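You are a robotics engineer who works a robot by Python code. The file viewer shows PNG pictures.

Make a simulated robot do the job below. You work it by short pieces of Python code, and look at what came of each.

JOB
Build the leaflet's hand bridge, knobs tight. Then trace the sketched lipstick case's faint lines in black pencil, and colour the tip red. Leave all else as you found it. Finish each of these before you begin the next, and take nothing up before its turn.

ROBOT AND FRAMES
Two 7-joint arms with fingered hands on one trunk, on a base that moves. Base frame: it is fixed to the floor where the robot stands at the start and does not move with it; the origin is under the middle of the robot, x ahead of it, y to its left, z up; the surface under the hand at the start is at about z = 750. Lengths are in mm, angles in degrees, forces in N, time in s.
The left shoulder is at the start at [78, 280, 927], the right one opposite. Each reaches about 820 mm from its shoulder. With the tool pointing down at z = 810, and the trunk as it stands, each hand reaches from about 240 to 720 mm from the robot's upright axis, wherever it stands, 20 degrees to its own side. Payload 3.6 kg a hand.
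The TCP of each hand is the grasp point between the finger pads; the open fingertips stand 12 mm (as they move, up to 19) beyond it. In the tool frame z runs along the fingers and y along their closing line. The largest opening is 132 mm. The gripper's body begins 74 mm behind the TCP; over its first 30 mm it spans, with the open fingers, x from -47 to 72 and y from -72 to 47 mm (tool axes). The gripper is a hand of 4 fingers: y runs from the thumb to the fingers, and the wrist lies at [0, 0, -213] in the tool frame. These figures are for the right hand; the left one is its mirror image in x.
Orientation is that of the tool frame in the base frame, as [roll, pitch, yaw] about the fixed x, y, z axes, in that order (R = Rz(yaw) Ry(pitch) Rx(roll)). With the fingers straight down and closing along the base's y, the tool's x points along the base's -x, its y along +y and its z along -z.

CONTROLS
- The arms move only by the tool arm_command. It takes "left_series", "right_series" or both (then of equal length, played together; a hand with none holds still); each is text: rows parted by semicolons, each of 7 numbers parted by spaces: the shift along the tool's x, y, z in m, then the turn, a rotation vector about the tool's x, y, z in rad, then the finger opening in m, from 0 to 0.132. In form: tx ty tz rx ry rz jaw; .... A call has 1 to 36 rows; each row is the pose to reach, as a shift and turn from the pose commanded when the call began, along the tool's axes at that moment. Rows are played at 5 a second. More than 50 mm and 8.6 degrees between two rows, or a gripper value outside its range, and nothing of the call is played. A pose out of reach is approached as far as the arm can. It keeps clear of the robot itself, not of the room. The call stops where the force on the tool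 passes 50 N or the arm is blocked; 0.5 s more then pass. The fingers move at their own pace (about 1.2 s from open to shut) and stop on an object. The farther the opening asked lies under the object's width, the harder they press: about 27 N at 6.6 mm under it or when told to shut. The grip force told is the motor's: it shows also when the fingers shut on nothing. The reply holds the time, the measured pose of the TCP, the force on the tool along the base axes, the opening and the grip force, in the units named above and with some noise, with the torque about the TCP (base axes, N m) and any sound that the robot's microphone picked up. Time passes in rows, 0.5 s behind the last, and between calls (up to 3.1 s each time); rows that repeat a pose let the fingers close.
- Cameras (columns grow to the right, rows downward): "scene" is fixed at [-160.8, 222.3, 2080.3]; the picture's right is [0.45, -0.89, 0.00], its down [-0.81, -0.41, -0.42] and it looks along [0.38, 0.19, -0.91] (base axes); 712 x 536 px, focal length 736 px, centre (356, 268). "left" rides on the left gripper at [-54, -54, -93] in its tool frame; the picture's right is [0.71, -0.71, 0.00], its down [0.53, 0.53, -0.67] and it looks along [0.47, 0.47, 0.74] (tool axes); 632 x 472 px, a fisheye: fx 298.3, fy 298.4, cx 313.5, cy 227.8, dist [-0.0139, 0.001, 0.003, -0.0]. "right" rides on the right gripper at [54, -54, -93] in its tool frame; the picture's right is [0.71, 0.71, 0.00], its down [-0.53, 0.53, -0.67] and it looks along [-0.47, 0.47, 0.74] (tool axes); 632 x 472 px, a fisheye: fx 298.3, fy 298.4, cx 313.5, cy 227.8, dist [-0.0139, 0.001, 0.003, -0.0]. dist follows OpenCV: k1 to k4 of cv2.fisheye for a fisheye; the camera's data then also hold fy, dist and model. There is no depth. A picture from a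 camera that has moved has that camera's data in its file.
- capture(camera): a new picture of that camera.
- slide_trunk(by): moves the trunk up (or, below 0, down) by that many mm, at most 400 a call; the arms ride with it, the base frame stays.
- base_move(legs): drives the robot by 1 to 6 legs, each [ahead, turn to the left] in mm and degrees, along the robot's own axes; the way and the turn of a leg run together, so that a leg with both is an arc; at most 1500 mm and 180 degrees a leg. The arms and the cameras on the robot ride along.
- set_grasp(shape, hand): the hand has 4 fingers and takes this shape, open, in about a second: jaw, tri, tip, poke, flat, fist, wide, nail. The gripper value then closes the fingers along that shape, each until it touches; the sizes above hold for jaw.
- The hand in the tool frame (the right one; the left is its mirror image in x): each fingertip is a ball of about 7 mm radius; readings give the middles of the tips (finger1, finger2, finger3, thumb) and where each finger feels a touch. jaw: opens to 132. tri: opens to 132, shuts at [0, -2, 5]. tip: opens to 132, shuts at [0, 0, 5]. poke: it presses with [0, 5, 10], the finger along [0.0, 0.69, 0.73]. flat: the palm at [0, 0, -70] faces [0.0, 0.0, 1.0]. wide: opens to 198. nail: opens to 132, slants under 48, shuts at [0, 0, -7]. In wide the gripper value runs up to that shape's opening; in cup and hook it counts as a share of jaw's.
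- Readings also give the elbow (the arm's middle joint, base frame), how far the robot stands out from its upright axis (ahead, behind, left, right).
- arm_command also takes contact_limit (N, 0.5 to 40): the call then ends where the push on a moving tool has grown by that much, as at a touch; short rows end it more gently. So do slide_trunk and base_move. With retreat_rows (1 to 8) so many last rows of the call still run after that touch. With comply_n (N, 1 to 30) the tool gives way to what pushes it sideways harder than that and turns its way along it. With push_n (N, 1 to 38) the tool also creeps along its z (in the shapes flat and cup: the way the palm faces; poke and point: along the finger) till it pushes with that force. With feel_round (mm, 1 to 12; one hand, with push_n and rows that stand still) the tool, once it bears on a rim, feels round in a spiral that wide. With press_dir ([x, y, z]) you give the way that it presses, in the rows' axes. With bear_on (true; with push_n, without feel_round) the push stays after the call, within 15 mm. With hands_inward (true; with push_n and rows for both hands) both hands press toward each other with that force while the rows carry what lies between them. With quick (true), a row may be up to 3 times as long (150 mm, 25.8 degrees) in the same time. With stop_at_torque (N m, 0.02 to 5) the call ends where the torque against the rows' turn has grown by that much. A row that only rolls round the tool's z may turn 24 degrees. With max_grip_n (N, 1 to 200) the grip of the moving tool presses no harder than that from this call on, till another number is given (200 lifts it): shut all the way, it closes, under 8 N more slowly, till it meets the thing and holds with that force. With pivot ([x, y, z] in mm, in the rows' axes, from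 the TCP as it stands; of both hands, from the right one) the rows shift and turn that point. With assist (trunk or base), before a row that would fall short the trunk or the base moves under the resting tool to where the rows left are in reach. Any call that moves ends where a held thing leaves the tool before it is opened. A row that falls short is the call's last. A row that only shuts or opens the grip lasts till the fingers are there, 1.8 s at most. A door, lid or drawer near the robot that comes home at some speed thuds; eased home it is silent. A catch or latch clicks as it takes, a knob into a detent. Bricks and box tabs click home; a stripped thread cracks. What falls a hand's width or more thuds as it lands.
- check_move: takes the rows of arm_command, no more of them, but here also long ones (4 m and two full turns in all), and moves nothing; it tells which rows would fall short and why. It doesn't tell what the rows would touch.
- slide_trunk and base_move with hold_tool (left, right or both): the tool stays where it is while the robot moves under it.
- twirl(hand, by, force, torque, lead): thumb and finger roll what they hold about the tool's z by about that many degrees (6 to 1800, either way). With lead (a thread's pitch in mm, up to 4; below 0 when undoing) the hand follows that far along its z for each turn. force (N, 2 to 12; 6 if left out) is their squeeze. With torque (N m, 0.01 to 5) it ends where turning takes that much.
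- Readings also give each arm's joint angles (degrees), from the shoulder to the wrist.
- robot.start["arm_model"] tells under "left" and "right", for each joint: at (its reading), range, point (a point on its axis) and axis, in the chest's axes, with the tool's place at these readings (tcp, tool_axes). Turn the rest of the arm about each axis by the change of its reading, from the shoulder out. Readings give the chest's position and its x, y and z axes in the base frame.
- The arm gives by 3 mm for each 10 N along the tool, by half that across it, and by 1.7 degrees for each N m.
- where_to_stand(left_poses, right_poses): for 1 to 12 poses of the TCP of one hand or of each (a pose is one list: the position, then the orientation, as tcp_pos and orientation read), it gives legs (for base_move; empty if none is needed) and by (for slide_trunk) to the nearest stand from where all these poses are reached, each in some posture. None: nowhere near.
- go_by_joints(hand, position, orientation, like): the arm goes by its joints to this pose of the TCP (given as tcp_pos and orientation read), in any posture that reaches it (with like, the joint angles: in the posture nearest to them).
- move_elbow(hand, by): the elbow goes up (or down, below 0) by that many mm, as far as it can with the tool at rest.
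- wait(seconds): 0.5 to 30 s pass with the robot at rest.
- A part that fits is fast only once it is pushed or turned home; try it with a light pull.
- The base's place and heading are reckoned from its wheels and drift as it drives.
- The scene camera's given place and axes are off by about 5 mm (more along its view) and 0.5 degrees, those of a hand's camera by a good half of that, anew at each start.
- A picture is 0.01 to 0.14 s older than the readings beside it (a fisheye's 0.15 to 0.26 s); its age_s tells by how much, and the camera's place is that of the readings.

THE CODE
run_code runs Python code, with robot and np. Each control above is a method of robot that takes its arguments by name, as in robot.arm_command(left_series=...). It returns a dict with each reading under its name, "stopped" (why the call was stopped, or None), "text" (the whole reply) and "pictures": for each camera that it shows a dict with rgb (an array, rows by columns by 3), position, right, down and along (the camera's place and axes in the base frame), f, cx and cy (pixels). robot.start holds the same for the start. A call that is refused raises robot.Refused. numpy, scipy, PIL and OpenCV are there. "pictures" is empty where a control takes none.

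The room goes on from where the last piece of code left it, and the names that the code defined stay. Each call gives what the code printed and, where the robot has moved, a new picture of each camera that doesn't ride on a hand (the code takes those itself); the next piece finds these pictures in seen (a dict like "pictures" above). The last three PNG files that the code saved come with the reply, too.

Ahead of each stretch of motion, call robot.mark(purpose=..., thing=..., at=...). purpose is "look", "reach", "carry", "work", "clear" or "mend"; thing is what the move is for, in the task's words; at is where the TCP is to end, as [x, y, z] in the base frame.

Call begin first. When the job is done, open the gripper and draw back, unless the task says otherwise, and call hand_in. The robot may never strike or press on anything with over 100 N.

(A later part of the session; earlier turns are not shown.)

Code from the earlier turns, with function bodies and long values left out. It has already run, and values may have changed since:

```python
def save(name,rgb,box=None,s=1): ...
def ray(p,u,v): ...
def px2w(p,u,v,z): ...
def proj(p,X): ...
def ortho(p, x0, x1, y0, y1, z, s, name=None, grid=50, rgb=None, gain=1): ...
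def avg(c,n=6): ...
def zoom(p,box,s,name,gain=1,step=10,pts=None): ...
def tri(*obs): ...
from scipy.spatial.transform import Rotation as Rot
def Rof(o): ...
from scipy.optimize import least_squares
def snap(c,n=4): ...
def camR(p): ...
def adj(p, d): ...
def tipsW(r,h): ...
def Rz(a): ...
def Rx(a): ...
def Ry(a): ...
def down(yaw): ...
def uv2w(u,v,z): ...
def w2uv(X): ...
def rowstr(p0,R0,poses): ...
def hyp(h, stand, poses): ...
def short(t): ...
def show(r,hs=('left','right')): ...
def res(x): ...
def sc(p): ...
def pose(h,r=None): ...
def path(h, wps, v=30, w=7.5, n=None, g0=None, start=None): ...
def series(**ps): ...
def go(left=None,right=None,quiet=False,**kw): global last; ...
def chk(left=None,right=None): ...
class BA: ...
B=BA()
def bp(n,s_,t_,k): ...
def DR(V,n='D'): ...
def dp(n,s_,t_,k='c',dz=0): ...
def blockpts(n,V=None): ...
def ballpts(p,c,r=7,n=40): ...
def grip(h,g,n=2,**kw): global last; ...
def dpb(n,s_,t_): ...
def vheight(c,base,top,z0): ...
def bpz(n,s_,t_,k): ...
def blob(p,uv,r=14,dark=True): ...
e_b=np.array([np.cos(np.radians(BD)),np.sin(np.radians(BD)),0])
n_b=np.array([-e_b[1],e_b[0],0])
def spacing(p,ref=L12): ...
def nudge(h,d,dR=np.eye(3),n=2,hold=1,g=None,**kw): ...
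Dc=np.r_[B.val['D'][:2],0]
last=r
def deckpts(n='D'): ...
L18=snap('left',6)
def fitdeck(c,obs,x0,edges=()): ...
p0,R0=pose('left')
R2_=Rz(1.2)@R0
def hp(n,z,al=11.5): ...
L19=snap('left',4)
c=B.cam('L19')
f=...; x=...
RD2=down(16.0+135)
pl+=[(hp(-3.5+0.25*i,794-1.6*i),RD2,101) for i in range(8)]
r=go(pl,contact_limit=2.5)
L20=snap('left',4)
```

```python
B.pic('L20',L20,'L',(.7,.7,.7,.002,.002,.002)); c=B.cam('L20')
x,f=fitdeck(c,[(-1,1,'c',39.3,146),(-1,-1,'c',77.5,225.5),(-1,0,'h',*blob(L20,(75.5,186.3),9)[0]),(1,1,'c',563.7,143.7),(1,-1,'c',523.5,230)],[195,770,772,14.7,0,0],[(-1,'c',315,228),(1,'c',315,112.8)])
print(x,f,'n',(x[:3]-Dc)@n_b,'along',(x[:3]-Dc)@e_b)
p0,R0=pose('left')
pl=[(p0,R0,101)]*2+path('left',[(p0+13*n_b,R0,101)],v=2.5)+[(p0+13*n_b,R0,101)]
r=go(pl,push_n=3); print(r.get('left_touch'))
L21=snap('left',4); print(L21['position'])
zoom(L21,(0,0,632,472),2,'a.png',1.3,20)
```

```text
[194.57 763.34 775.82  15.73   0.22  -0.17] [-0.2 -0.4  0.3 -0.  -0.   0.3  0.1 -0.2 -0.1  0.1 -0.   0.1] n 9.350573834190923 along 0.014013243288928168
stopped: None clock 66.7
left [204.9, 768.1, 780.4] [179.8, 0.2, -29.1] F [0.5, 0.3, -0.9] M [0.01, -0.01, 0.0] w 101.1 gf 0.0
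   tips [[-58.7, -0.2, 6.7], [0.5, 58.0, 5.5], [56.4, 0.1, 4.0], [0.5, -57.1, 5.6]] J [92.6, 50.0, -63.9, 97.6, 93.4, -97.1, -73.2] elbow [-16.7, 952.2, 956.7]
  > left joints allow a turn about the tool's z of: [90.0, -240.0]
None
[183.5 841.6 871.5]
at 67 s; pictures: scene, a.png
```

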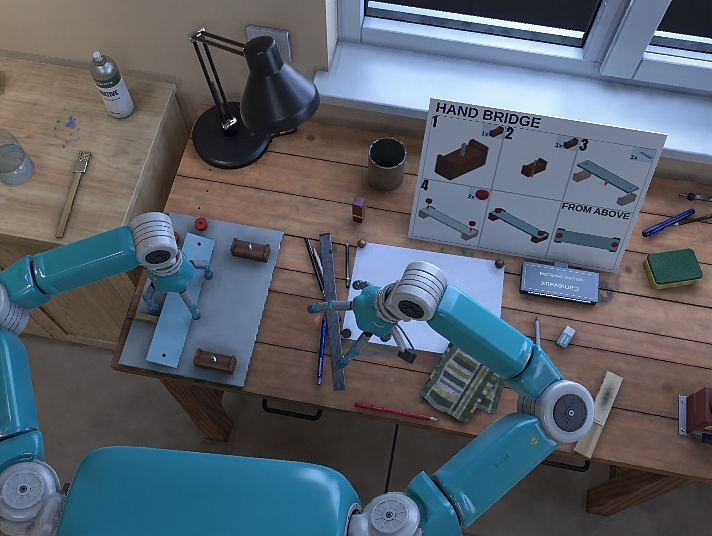

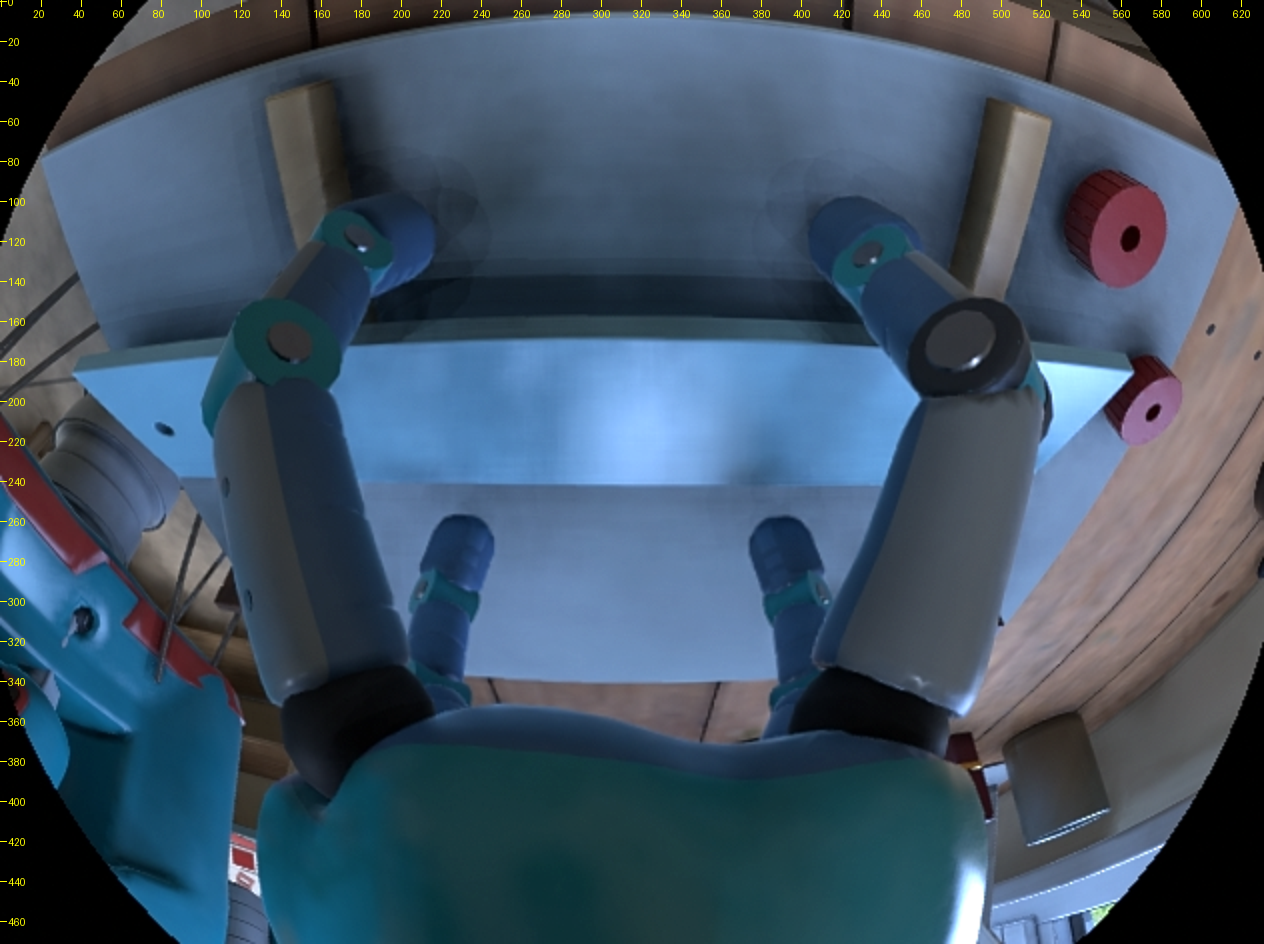

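```python
B.pic('L21',L21,'L',(1,1,1,.002,.002,.002)); 
B.see('L21','K2',blob(L21,(564.5,119),10)[0],0.5);B.see('L21','K1',blob(L21,(576,206),7)[0],0.5)
B.see('L21','nail0',blob(L21,(604.5,164),6)[0],0.6); B.see('L21','matNL',(20.5,78.5),0.8); B.see('L18','matNL',(17.5,99.5),0.8);B.see('L15','matNL',(56,55),0.8);B.see('L19','matNL',(30.3,119.5),0.8)
B.see('L18','K2',blob(L18,(563.5,131),10)[0],0.5);B.see('L18','K1',blob(L18,(575.7,214.6),7)[0],0.5);B.see('L19','K2',blob(L19,(542.3,162),10)[0],0.5);B.see('L19','K1',blob(L19,(554.3,233.8),7)[0],0.5)
B.extra.append(lambda V,C:np.array([V['matNL'][2]-V['zm'][0],V['zm'][0]-758.2])/0.5)
B.solve(); B.p('zm','K1','K2','pic_L21','pic_L18','pic_L19')
x,f=fitdeck(B.cam('L21'),[(-1,1,'c',36,186.3),(-1,-1,'c',88.5,237.7),(-1,0,'h',*blob(L21,(82,214.3),8)[0]),(1,1,'c',567,186.3)],[195,770,772,14.7,18,0],[(-1,'c',315,242.5),(1,'c',315,169),(-1,'c',430,243)])
print(x,f,'n',(x[:3]-Dc)@n_b,'along',(x[:3]-Dc)@e_b)
x2,f=fitdeck(B.cam('L18'),[(-1,1,'c',28.8,202.7),(-1,1,'b',32.3,193.8),(-1,-1,'c',87.5,246.5),(-1,0,'h',77.4,226.7),(1,1,'c',573,192),(1,1,'b',569.3,182.5)],[195,770,772,14.7,15,0],[(-1,'c',315,248),(1,'c',315,184),(-1,'c',430,246.5)])
print(x2,f,'n',(x2[:3]-Dc)@n_b)
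print((pose('left')[0]-Dc)@n_b)
```

```text
rms 0.6
  big L2 B00top [311.  169.5] [0.25 2.22]
  big L3 A1-1bot [378. 121.] [0.57 1.82]
  big L11 B11-1in [382.7 193. ] [ 1.94 -0.02]
zm [758.18] +- [0.48]
K1 [350.7 816.9 772.3] +- [0.56 0.51 0.63]
K2 [298.62 851.51 772.21] +- [0.55 0.48 0.67]
pic_L21 [ 0.15  0.47 -0.99  0.   -0.   -0.  ] +- [0.6  0.42 0.47 0.   0.   0.  ]
pic_L18 [ 0.42  0.11 -0.63  0.    0.   -0.  ] +- [0.55 0.39 0.44 0.   0.   0.  ]
pic_L19 [ 0.15 -1.94  0.1   0.    0.   -0.  ] +- [0.52 0.46 0.45 0.   0.   0.  ]
[194.83 761.66 771.75  16.18  17.8   -0.33] [-0.6 -0.3  0.9  0.1 -0.2 -0.1 -0.1 -0.1  0.3  0.2 -0.1] n 7.665351961098086 along -0.16304816210417955
[191.81 767.24 773.2   16.33  21.38  -0.4 ] [ 0.1 -0.2 -0.2  0.8  0.1 -0.1  0.  -0.2  0.  -0.1 -0.   0.6  0.4 -0.6 -0.3] n 13.83046881986268
11.332286474424075
at 67 s; pictures: none, as the robot has not moved
```

```python
robot.mark(purpose='mend',thing='deck of the hand bridge',at=hp(8,788).round().tolist())
p0,R0=pose('left')
pl=path('left',[(hp(11,790),RD2,101),(hp(3,798),RD2,101),(hp(-11,797.5),RD2,101),(hp(-14.5,793),RD2,101)],v=5)
pl+=[(hp(n,z),RD2,101) for n,z in[(-14.5,791),(-13.3,789.7),(-12,788.4),(-11,787.2),(-11,786),(-11,785),(-11,784)]]
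r=go(pl,contact_limit=2.5); print(r.get('left_touch'))
L22=snap('left',4); print(L22['position'],(pose('left')[0]-Dc)@n_b)
zoom(L22,(0,0,632,472),2,'a.png',1.3,20)
```

```text
stopped: stopped in row 16 (left hand): the force on the tool changed by as much as was asked; the commanded pose now lies on the row's line, as far along as the tool got clock 70.5
left [211.2, 745.6, 788.5] [179.8, 0.3, -29.2] F [0.0, 0.4, 1.4] M [0.02, 0.04, -0.01] w 101.0 gf 0.0
   tips [[-57.0, -0.6, 5.2], [0.5, 58.0, 5.5], [56.4, 0.1, 4.0], [0.5, -57.1, 5.6]] J [94.3, 46.7, -63.6, 96.1, 93.6, -98.2, -71.1] elbow [-3.3, 937.8, 960.1]
  > left joints allow a turn about the tool's z of: [100.0, -240.0]
  > stopped in row 16 (left hand): the force on the tool changed by as much as was asked; the commanded pose now lies on the row's line, as far along as the tool got
[[-60.2, -1.5, 11.7], None, None, None]
[190.2 819.4 880.6] -12.03007007888415
at 70 s; pictures: scene, a.png
```

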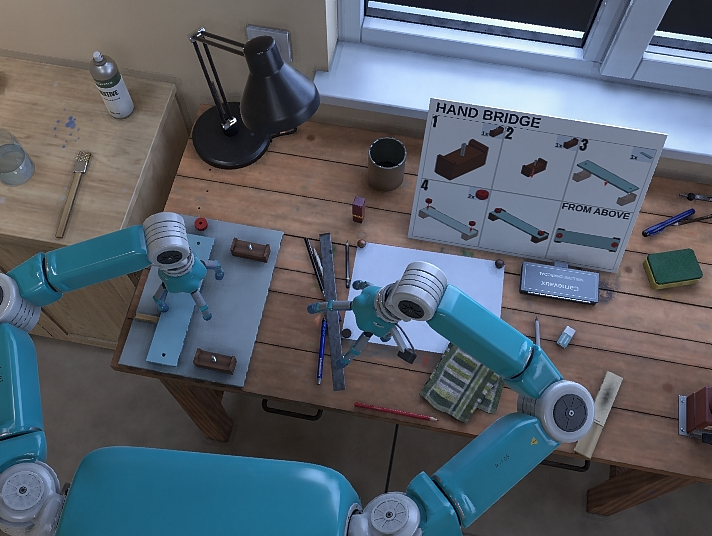

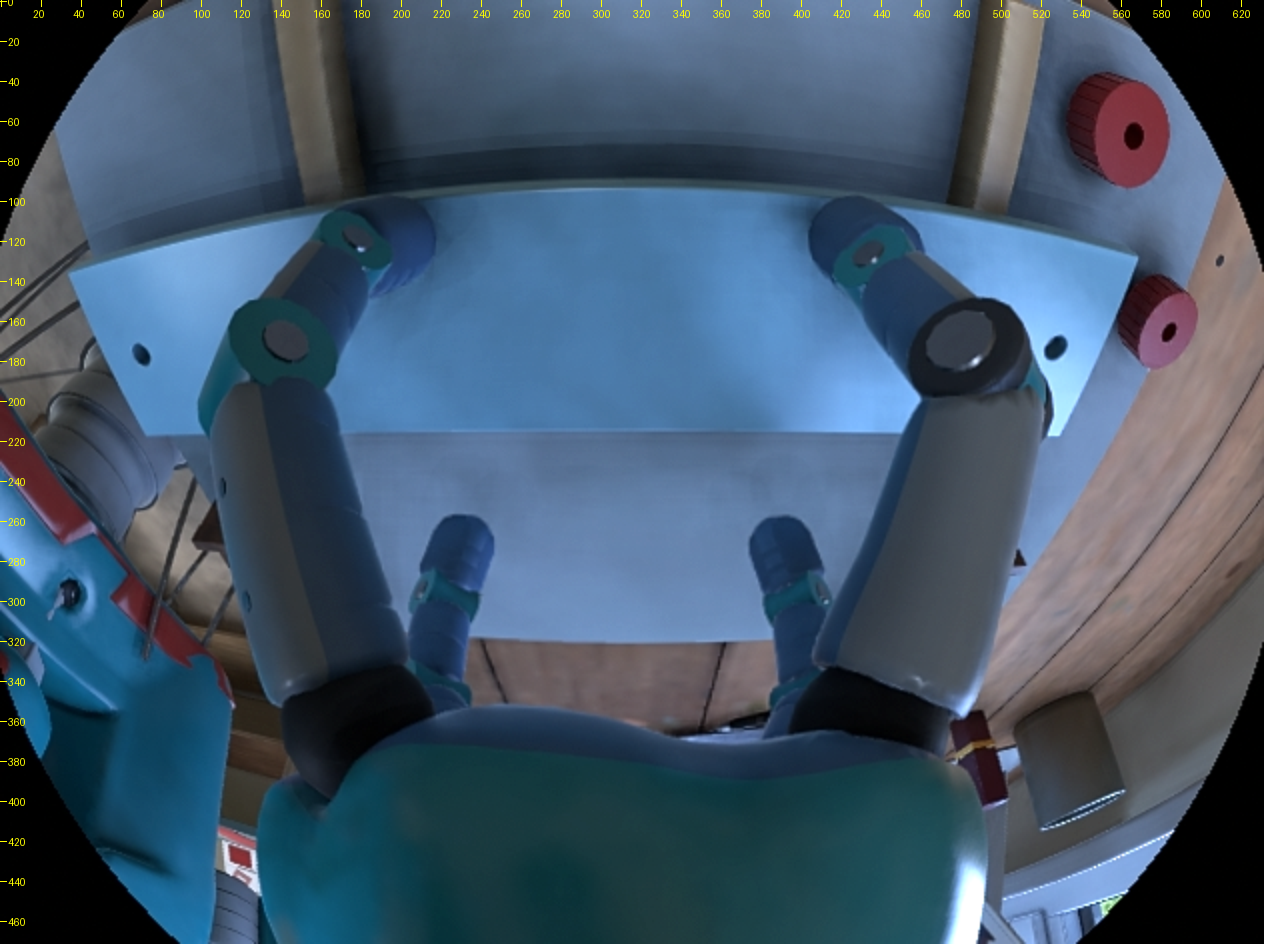

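```python
def camfix(p,known):
    # picture pose refined on known points
    c0=adj(p,B.val['cam_'+p['cam'][0].upper()])
    def res(d):
        c=adj(c0,d); return np.concatenate([(proj(c,X)-np.array(uv))/0.5 for X,uv in known]+[d[:3]/0.9,d[3:]/0.002])
    return adj(c0,least_squares(res,np.zeros(6)).x)
def knobfix(p):
    c0=adj(p,B.val['cam_L']); k=[]
    for n,rr in(('K2',11),('K1',8),('nail0',6)):
        try: k.append((B.val[n],blob(p,proj(c0,B.val[n]),rr)[0]))
        except Exception as e: print('no',n)
    return camfix(p,k)
c=knobfix(L22)
x,f=fitdeck(c,[(-1,1,'c',34,135.3),(-1,-1,'c',73,217.5),(-1,0,'h',*blob(L22,(70.3,176.5),9)[0]),(1,1,'c',568.5,128),(1,-1,'c',529.3,217.5),(1,0,'h',*blob(L22,(527.5,173.3),9)[0])],[195,770,772,14.7,0,0])
nd=(x[:3]-Dc)@n_b; print(x,f,'n',nd,'along',(x[:3]-Dc)@e_b)
p0,R0=pose('left')
if 6<nd<14 and abs(x[4])<3:
    d=(27-nd)
    pl=[(p0,R0,101)]*2+path('left',[(p0+d*n_b,R0,101)],v=2.5)+[(p0+d*n_b,R0,101)]
    r=go(pl,push_n=3.5); print(r.get('left_touch'))
    L23=snap('left',4); print(L23['position'],(pose('left')[0]-Dc)@n_b)
    zoom(L23,(0,0,632,472),2,'a.png',1.3,20)
```

```text
[196.01 762.3  774.55  16.27   0.48   0.14] [-0.3  0.  -0.1  0.3  0.4 -0.3  0.2 -0.1 -0.2  0.2 -0.1 -0.1] n 7.980403848896998 along 1.1465345260404454
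stopped: None clock 73.4
left [206.5, 764.0, 781.3] [179.8, 0.2, -29.1] F [-0.4, 0.0, 0.1] M [0.0, -0.01, -0.01] w 100.9 gf 0.2
   tips [[-57.6, -0.2, 5.5], [0.5, 58.0, 5.5], [56.4, 0.1, 4.0], [0.5, -57.1, 5.6]] J [92.4, 49.4, -63.3, 97.4, 93.1, -97.6, -72.9] elbow [-14.8, 946.1, 956.5]
  > left joints allow a turn about the tool's z of: [100.0, -240.0]
None
[184.7 839.2 872.1] 6.960266369276661
at 73 s; pictures: scene, a.png
```

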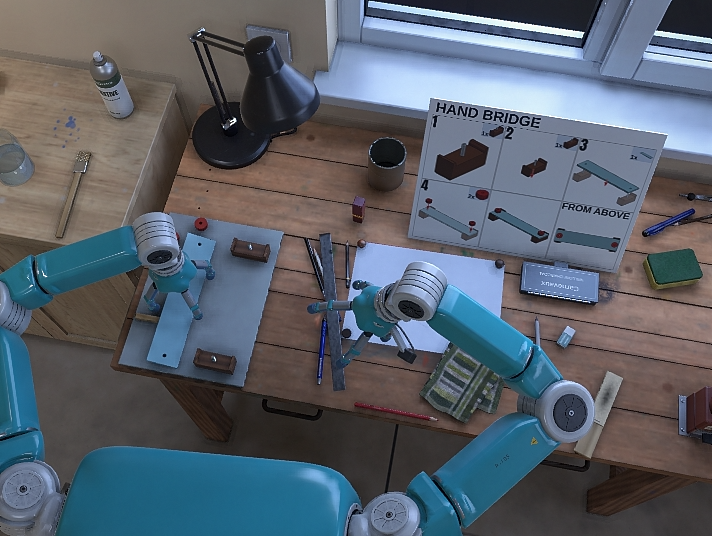

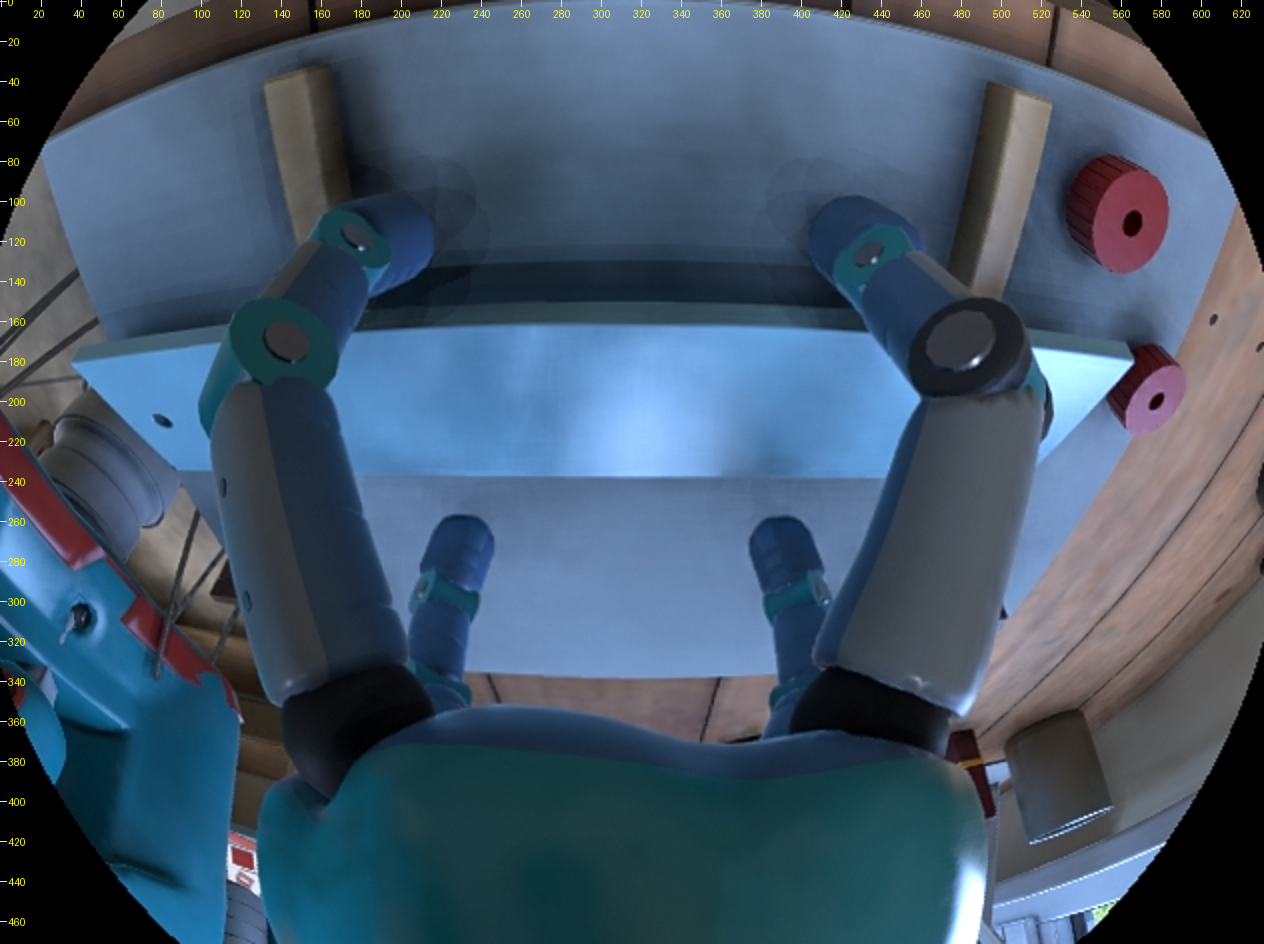

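```python
c=knobfix(L23)
x,f=fitdeck(c,[(-1,1,'c',35.5,182),(-1,-1,'c',87,234.3),(-1,0,'h',*blob(L23,(81,210),8)[0]),(1,1,'c',567,180.3)],[195,770,772,14.7,18,0],[(-1,'c',315,238.5),(1,'c',315,161.5),(-1,'c',430,239)])
nd=(x[:3]-Dc)@n_b; print(x,f,'n',nd,'along',(x[:3]-Dc)@e_b)
e16=np.array([np.cos(np.radians(16.2)),np.sin(np.radians(16.2)),0])
def tilt(a): return Rot.from_rotvec(np.radians(a)*e16).as_matrix()@down(16.2+135)
robot.mark(purpose='mend',thing='deck of the hand bridge',at=hp(17,783).round().tolist())
dn=nd-7.7
if abs(dn)<2.5:
    pl=path('left',[(hp(7,791),tilt(3),101),(hp(1+dn,797),tilt(8),85),(hp(-5.5+dn,794),tilt(9.7),62),(hp(-6+dn,789),tilt(9.7),62)],v=4.5)
    pl+=[(hp(n+dn,z),tilt(9.7),62) for n,z in[(-6,787.5),(-5.5,786.2),(-4.5,785),(-3.7,783.8),(-3.3,782.6),(-3.3,781.5),(-3.3,780.5),(-3.3,779.5)]]
    r=go(pl,contact_limit=2.5); print(r.get('left_touch'))
    L24=snap('left',4); print(L24['position'],(pose('left')[0]-Dc)@n_b)
    zoom(L24,(0,0,632,472),2,'a.png',1.3,20)
```

```text
[194.69 760.27 770.99  16.39  17.22  -0.59] [-0.7 -0.5  1.3  0.2 -0.5 -0.  -0.1 -0.1  0.1  0.2  0. ] n 6.35328317409837 along -0.64952338870121
stopped: stopped in row 13 (left hand): the force on the tool changed by as much as was asked; the commanded pose now lies on the row's line, as far along as the tool got clock 76.4
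left [210.3, 750.5, 786.8] [-173.0, 6.9, -28.3] F [0.6, -0.4, 0.4] M [0.03, 0.0, -0.01] w 61.3 gf 0.0
   tips [[-37.8, 0.4, 4.8], [-0.9, 36.7, 5.3], [38.0, -0.1, 4.5], [-0.1, -38.2, 6.4]] J [99.6, 43.5, -70.9, 94.3, 92.3, -101.7, -68.6] elbow [13.8, 918.6, 979.0]
  > left joints allow a turn about the tool's z of: [100.0, -240.0]
  > stopped in row 13 (left hand): the force on the tool changed by as much as was asked; the commanded pose now lies on the row's line, as far along as the tool got
[[-38.2, -4.2, 13.7], None, None, None]
[192.5 807.1 889.6] -7.062230729861185
at 76 s; pictures: scene, a.png
```

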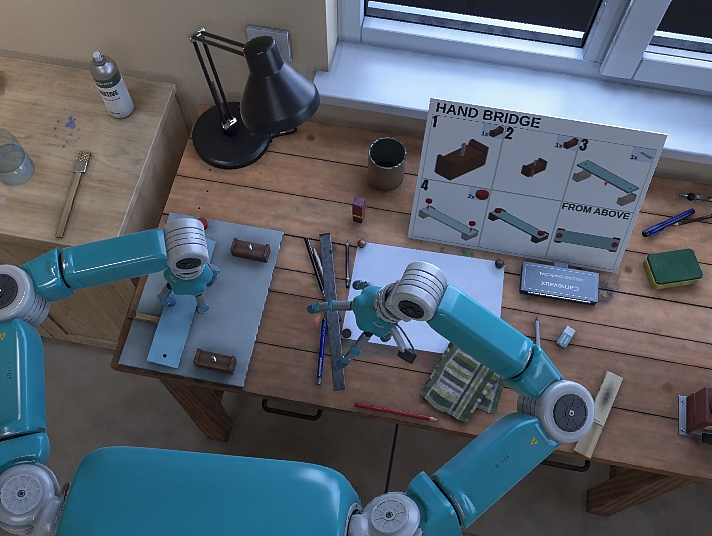

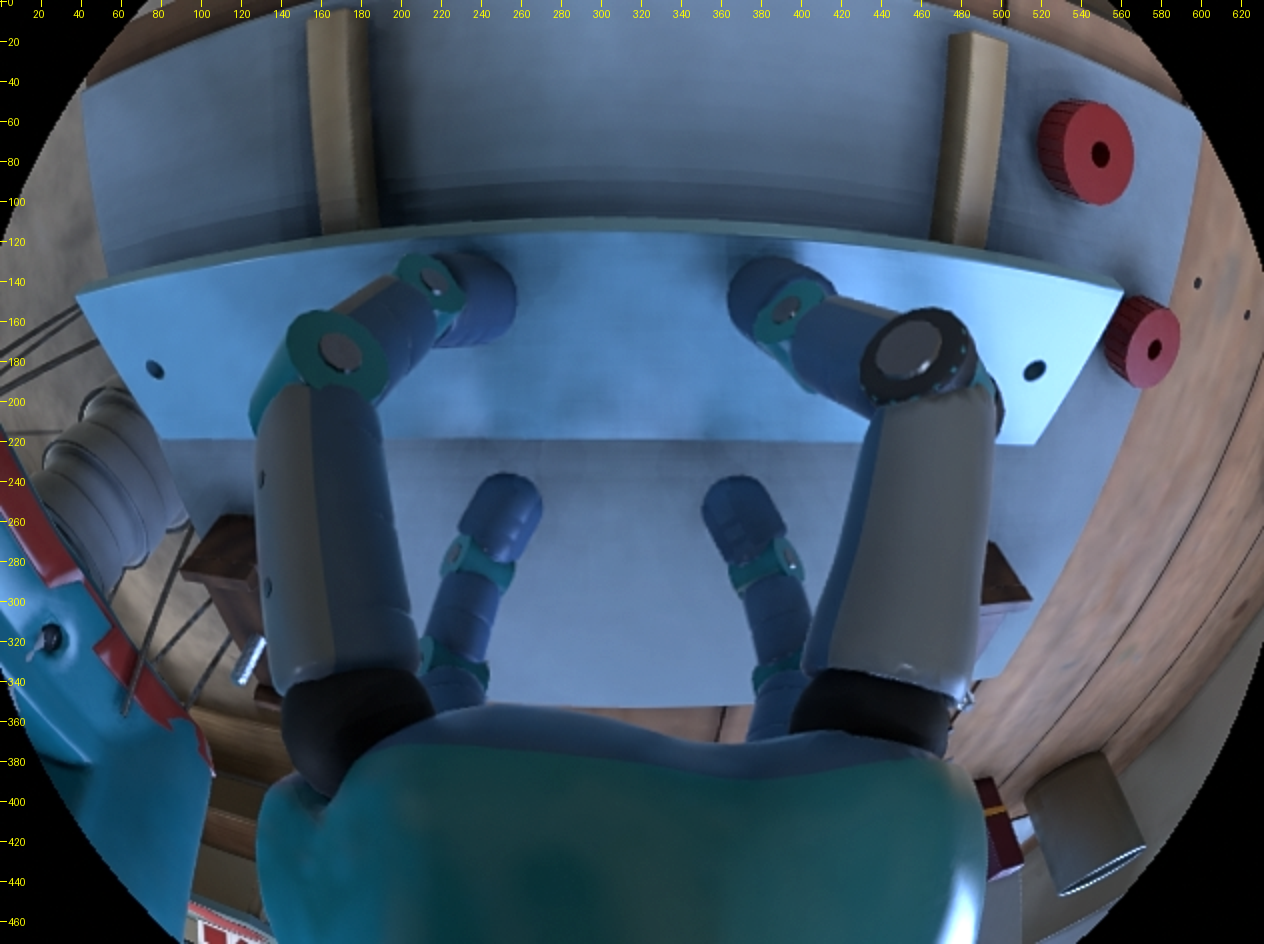

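```python
c=knobfix(L24)
x,f=fitdeck(c,[(-1,1,'c',37,148),(-1,-1,'c',80.5,218.7),(-1,0,'h',*blob(L24,(77,184.3),9)[0]),(1,1,'c',561.5,146),(1,-1,'c',515.7,222),(1,0,'h',*blob(L24,(516.7,184.7),9)[0])],[195,770,772,14.7,10,0])
nd=(x[:3]-Dc)@n_b; print(x,f,'n',nd,'along',(x[:3]-Dc)@e_b)
def anz(X): X=np.atleast_2d(X); return np.c_[(X-Dc)@e_b,(X-Dc)@n_b,X[:,2]-758.2]
p0,R0=pose('left'); print('tips',anz(tipsW(last,'left'))); print('touch',anz(p0+R0@np.array(last['left_touch'][0])))
R=Rz(x[3])@Ry(x[5])@Rx(x[4]); print('right edge',anz(x[:3]+R@[0,-28.9,0]),anz(x[:3]+R@[0,-28.9,-4.9]),'left',anz(x[:3]+R@[0,28.9,0]))
print(last['left_ft_force'],c['position']-adj(L24,B.val['cam_L'])['position'])
```

```text
[195.76 760.37 770.79  15.97  17.68   0.01] [-0.5 -0.3  0.5  0.3  0.1 -0.   0.2 -0.2  0.1  0.  -0.4  0.2] n 6.173889936902679 along 0.41457133999455176
tips [[-15.76  19.07  28.36]
 [-13.96 -31.81  19.05]
 [ 39.6  -31.96  19.61]
 [ 38.15  21.43  26.93]]
touch [[-12.92  24.15  20.2 ]]
right edge [[  1.01 -21.35   3.81]] [[  0.98 -19.87  -0.86]] left [[-0.18 33.7  21.37]]
[0.6, -0.4, 0.4] [ 0.14  0.44 -0.06]
at 76 s; pictures: none, as the robot has not moved
```

```python
p0,R0=pose('left')
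dR=Rot.from_rotvec(np.radians(1.8)*e16).as_matrix()
r=nudge('left',2.6*n_b+[0,0,-3.8],dR,n=5,hold=1,g=66,contact_limit=7); print(r.get('left_touch'))
L25=snap('left',4); print(L25['position'],(pose('left')[0]-Dc)@n_b)
zoom(L25,(0,0,632,472),2,'a.png',1.3,20)
def rep():
    p0,R0=pose('left'); print('tips',anz(tipsW(last,'left')).round(1).tolist())
    for t in last.get('left_touch',[]):
        if t: print('touch',anz(p0+R0@np.array(t)))
rep()
```

```text
stopped: None clock 77.9
left [208.6, 753.4, 783.2] [-171.8, 8.0, -27.9] F [0.0, 0.5, 3.6] M [0.06, 0.13, -0.03] w 65.8 gf 0.1
   tips [[-43.0, 0.4, 4.9], [-0.1, 39.7, 4.7], [38.7, 0.3, 4.6], [-0.1, -39.8, 6.4]] J [101.4, 43.6, -74.6, 94.1, 93.2, -100.3, -68.6] elbow [11.5, 915.7, 992.3]
  > left joints allow a turn about the tool's z of: [100.0, -240.0]
[[-41.9, 3.7, 13.2], None, None, None]
[193.  808.3 888.3] -3.825389930290233
tips [[-20.6, 25.7, 26.1], [-16.2, -31.2, 14.8], [39.0, -29.1, 15.1], [38.2, 26.0, 24.4]]
touch [[-22.07  24.24  17.37]]
at 78 s; pictures: scene, a.png
```

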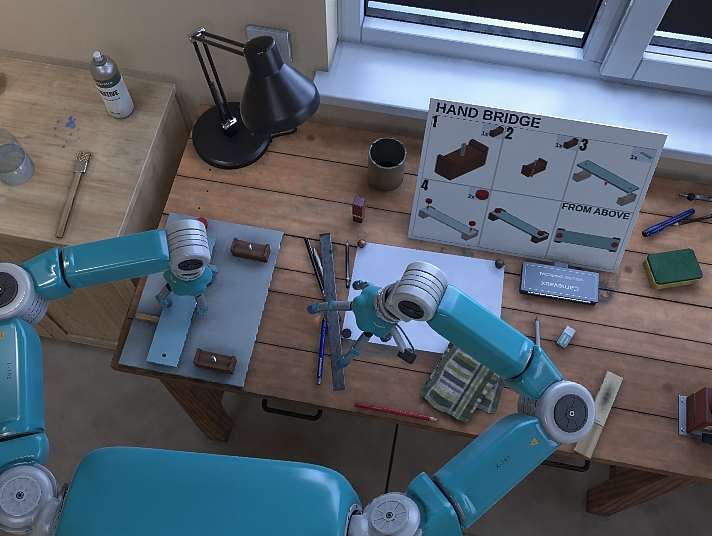

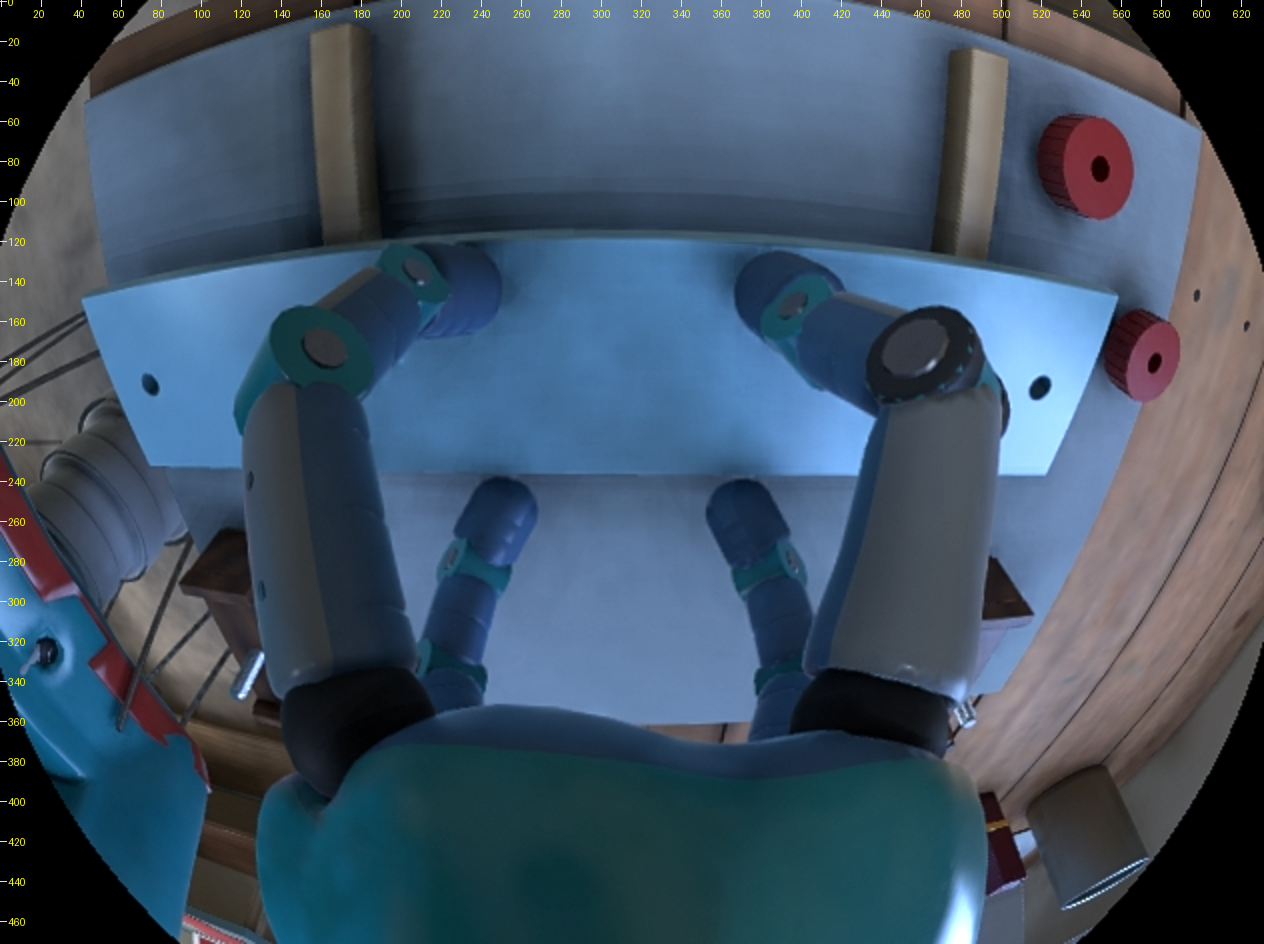

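```python
c=knobfix(L25)
x,f=fitdeck(c,[(-1,1,'c',40,149),(-1,-1,'c',75,232.7),(-1,0,'h',*blob(L25,(74.7,192),9)[0]),(1,1,'c',558.7,147),(1,-1,'c',522.3,237.5),(1,0,'h',*blob(L25,(519.5,193.3),9)[0])],[195,770,772,14.7,0,0])
nd=(x[:3]-Dc)@n_b; print(x,f,'n',nd,'along',(x[:3]-Dc)@e_b)
if abs(x[4])<4 and 4<nd<12:
    p0,R0=pose('left')
    pl=path('left',[(p0+4*n_b+[0,0,0.3],R0,66),(p0+12*n_b+[0,0,0.3],R0,66)],v=2.5)
    r=go(pl+[pl[-1]],contact_limit=9); rep()
    L26=snap('left',4); zoom(L26,(0,0,632,472),2,'a.png',1.3,20)
```

```text
[195.26 760.98 773.02  16.1    6.89  -0.16] [ 0.2 -0.  -0.1  0.  -0.1  0.   0.2  0.1  0.2 -0.2 -0.3  0. ] n 6.893130090731862 along 0.07830733072684211
at 78 s; pictures: none, as the robot has not moved
```

```python
p0,R0=pose('left')
dR=Rot.from_rotvec(np.radians(-1.5)*e16).as_matrix()
pl=path('left',[(p0+3*n_b+[0,0,-0.2],R0,66),(p0+12*n_b+[0,0,0.7],dR@R0,66)],v=2.2)
r=go(pl+[pl[-1]],contact_limit=9); rep()
L26=snap('left',4); zoom(L26,(0,0,632,472),2,'a.png',1.3,20)
```

```text
stopped: None clock 79.7
left [206.0, 763.5, 784.2] [-172.7, 7.3, -28.0] F [-0.3, -2.0, 2.8] M [0.06, 0.07, 0.03] w 65.8 gf 0.1
   tips [[-39.4, 0.5, 5.4], [-0.1, 40.0, 4.9], [39.7, -0.1, 5.3], [-0.1, -39.8, 6.4]] J [100.5, 45.8, -73.9, 95.1, 93.4, -99.7, -69.9] elbow [6.7, 928.6, 988.3]
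  > left joints allow a turn about the tool's z of: [100.0, -240.0]
tips [[-18.0, 33.7, 25.6], [-16.4, -21.2, 16.2], [40.1, -19.1, 15.8], [38.3, 36.4, 24.7]]
touch [[-20.86  32.98  17.79]]
touch [[-16.35 -15.46  16.07]]
at 80 s; pictures: scene, a.png
```

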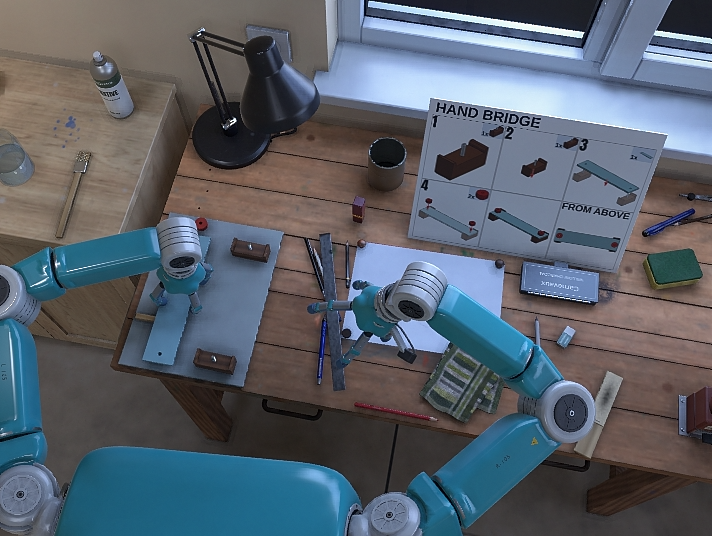

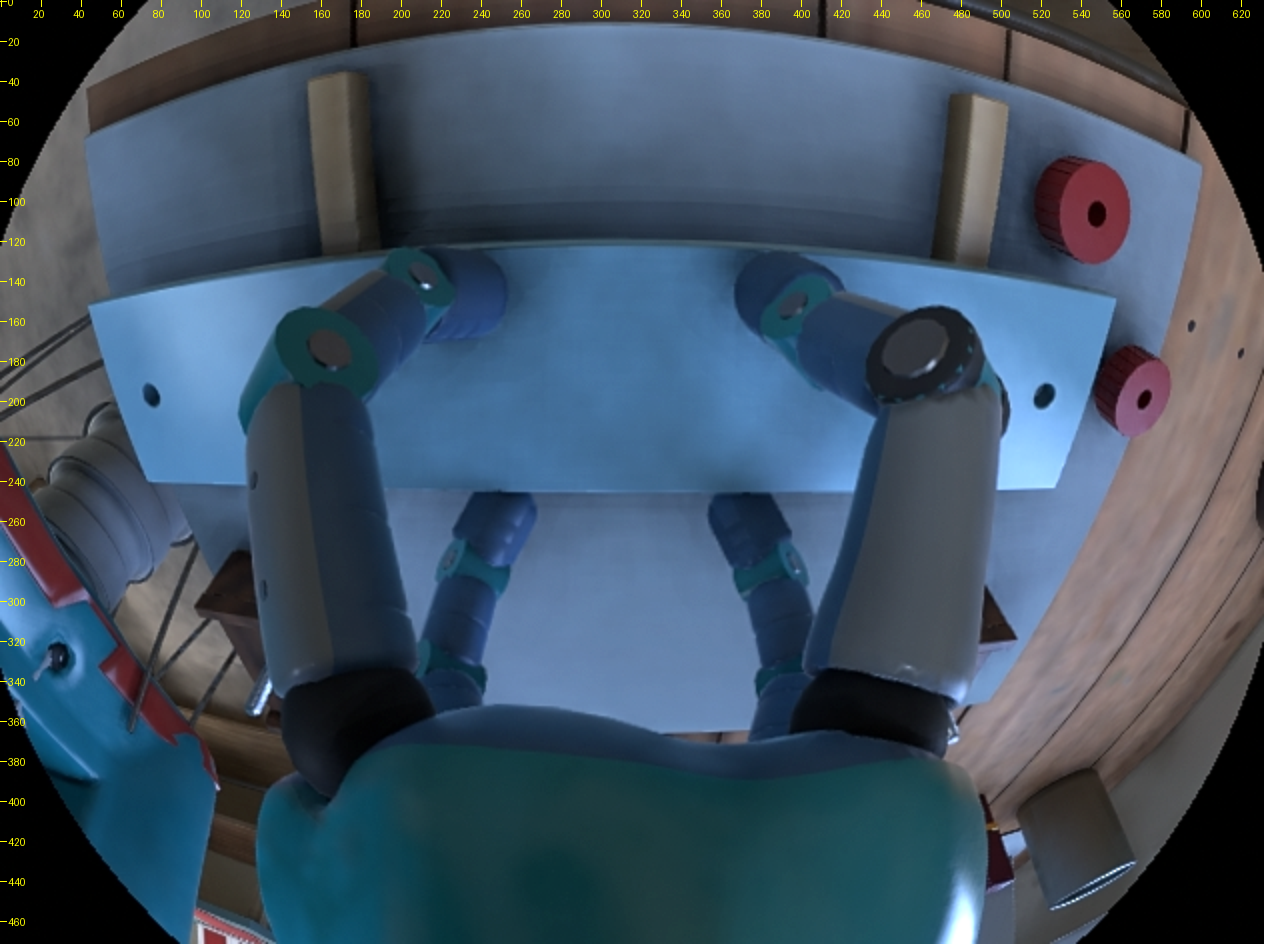

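```python
c=knobfix(L26)
x,f=fitdeck(c,[(-1,1,'c',43.5,152.7),(-1,-1,'c',73.5,240.5),(-1,0,'h',*blob(L26,(75.3,197.3),9)[0]),(1,1,'c',557.7,149),(1,-1,'c',526.7,243.5),(1,0,'h',*blob(L26,(521.7,197.3),9)[0])],[195,770,772,14.7,0,0])
nd=(x[:3]-Dc)@n_b; print(x,f,'n',nd,'along',(x[:3]-Dc)@e_b)
p0,R0=pose('left'); d=24.5-nd; print(d)
if 5<d<15:
    pl=path('left',[(p0+d*n_b+[0,0,0.2],Rz(-0.8)@R0,66)],v=2.5)
    r=go(pl+[pl[-1]],contact_limit=9); rep()
    L27=snap('left',4); zoom(L27,(0,0,632,472),2,'a.png',1.3,20)
```

```text
[193.31 769.91 774.93  16.5    0.23  -0.01] [-0.2 -0.4  0.1  0.1  0.1  0.2  0.2 -0.2 -0.1  0.1 -0.2  0.1] n 16.030285761861492 along 0.46673982324441676
8.469714238138508
stopped: None clock 81.2
left [203.8, 773.1, 783.5] [-172.6, 7.1, -28.7] F [1.7, -0.9, 3.7] M [0.02, 0.09, 0.04] w 65.8 gf 0.1
   tips [[-38.8, 0.3, 5.0], [-0.1, 40.0, 4.9], [39.7, -0.1, 5.3], [-0.1, -39.8, 6.4]] J [100.1, 47.2, -73.7, 95.8, 93.1, -99.5, -71.4] elbow [0.1, 933.3, 993.3]
  > left joints allow a turn about the tool's z of: [100.0, -240.0]
tips [[-16.8, 43.6, 25.1], [-16.4, -11.0, 15.4], [40.1, -9.6, 15.2], [38.9, 45.9, 24.1]]
touch [[-19.91  43.56  17.41]]
touch [[-15.79  -5.16  15.82]]
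at 81 s; pictures: scene, a.png
```

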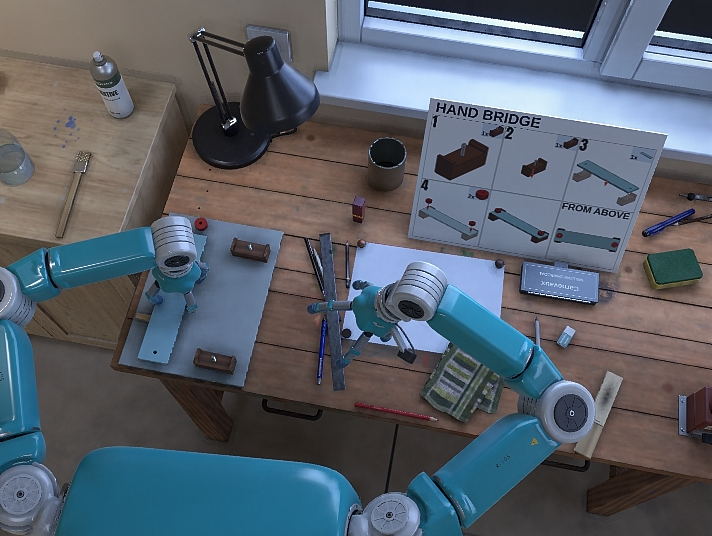

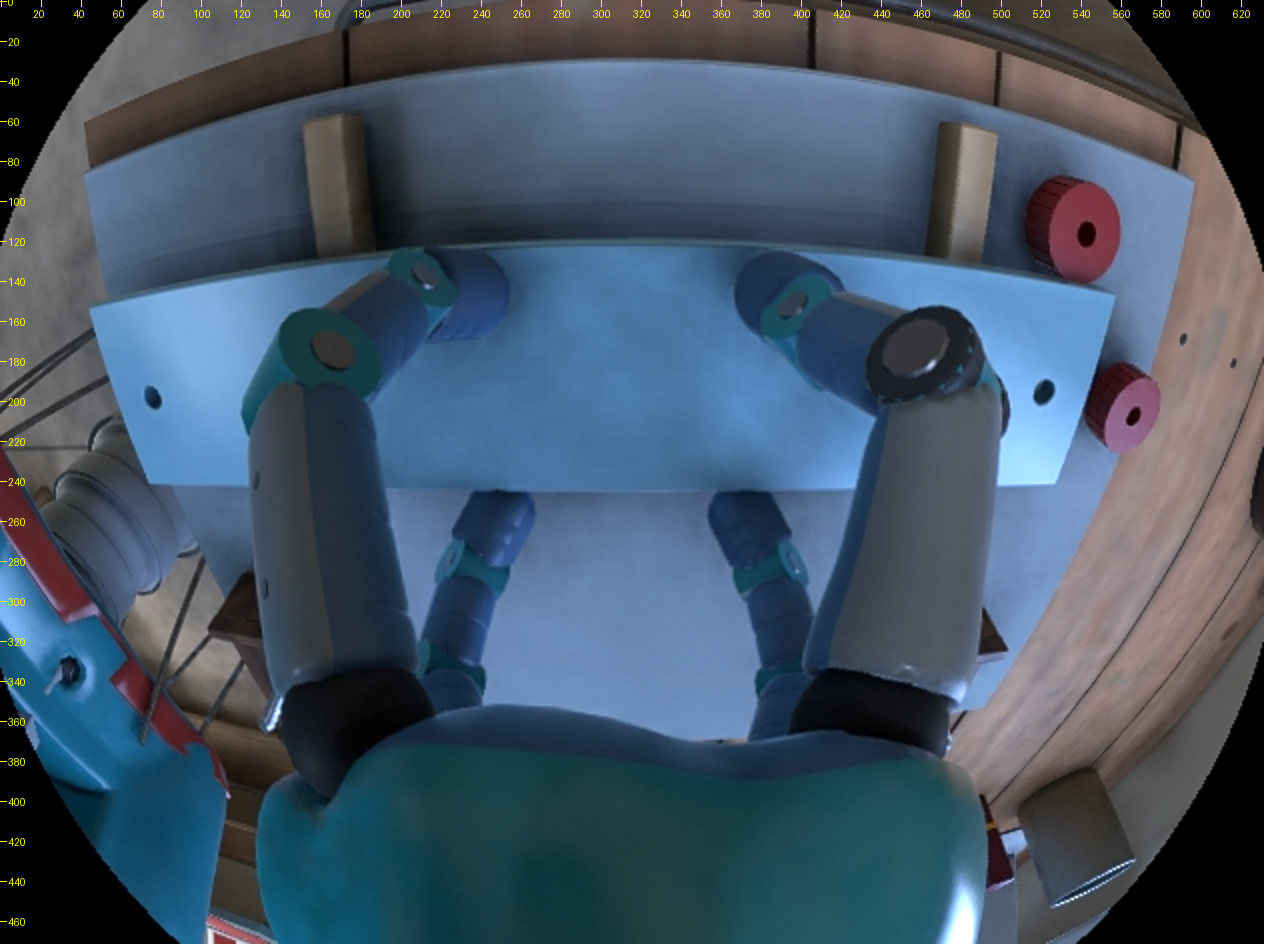

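```python
c=knobfix(L27)
x,f=fitdeck(c,[(-1,1,'c',44,154.7),(-1,-1,'c',74.3,242),(-1,0,'h',*blob(L27,(76,198.5),9)[0]),(1,1,'c',557.3,147.3),(1,-1,'c',527,241.5),(1,0,'h',*blob(L27,(521.5,195.5),9)[0])],[195,770,772,14.7,0,0])
nd=(x[:3]-Dc)@n_b; print(x,f,'n',nd,'along',(x[:3]-Dc)@e_b)
xD=x.copy()
p0,R0=pose('left'); RG=down(xD[3]+135)
gD=np.r_[xD[:2],0]+10*e16
robot.mark(purpose='reach',thing='deck of the hand bridge',at=(gD+[0,0,777.6]).round().tolist())
if nd>22.5 and abs(x[4])<2:
    pl=[(p0-1*n_b+[0,0,1.8],R0,66),(p0-1.5*n_b+[0,0,3.8],R0,72),(p0-1*n_b+[0,0,4],R0,88),(p0+1*n_b+[0,0,4],R0,104)]
    pl+=path('left',[(gD+[0,0,786],Rot.from_rotvec(np.radians(7)*e16).as_matrix()@RG,104),(gD+[0,0,777.6],RG,104)],v=3,w=3,g0=104,start=pl[-1][:2])
    r=go(pl+[pl[-1]],contact_limit=6); rep()
    L28=snap('left',4); zoom(L28,(0,0,632,472),2,'a.png',1.3,20)
```

```text
[193.8  777.97 774.13  16.09   0.14   0.11] [-0.3 -0.6  0.3  0.   0.1  0.5  0.1 -0.3 -0.1  0.2 -0.1  0.1] n 23.69730633026497 along 2.989462751220921
stopped: None clock 84.5
left [204.4, 781.4, 777.6] [180.0, -0.5, -29.2] F [0.6, 0.6, 0.6] M [-0.03, 0.0, 0.01] w 102.8 gf 0.1
   tips [[-57.5, -0.6, 5.0], [0.2, 58.1, 5.5], [59.7, -0.3, 4.7], [-0.5, -58.2, 5.1]] J [94.7, 53.0, -69.1, 97.9, 95.4, -92.6, -75.5] elbow [-28.1, 961.7, 975.5]
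  > left joints allow a turn about the tool's z of: [90.0, -250.0]
tips [[-26.9, 64.6, 13.9], [-26.0, -17.7, 13.9], [57.3, -16.9, 15.2], [54.2, 66.6, 14.3]]
at 84 s; pictures: scene, a.png
```

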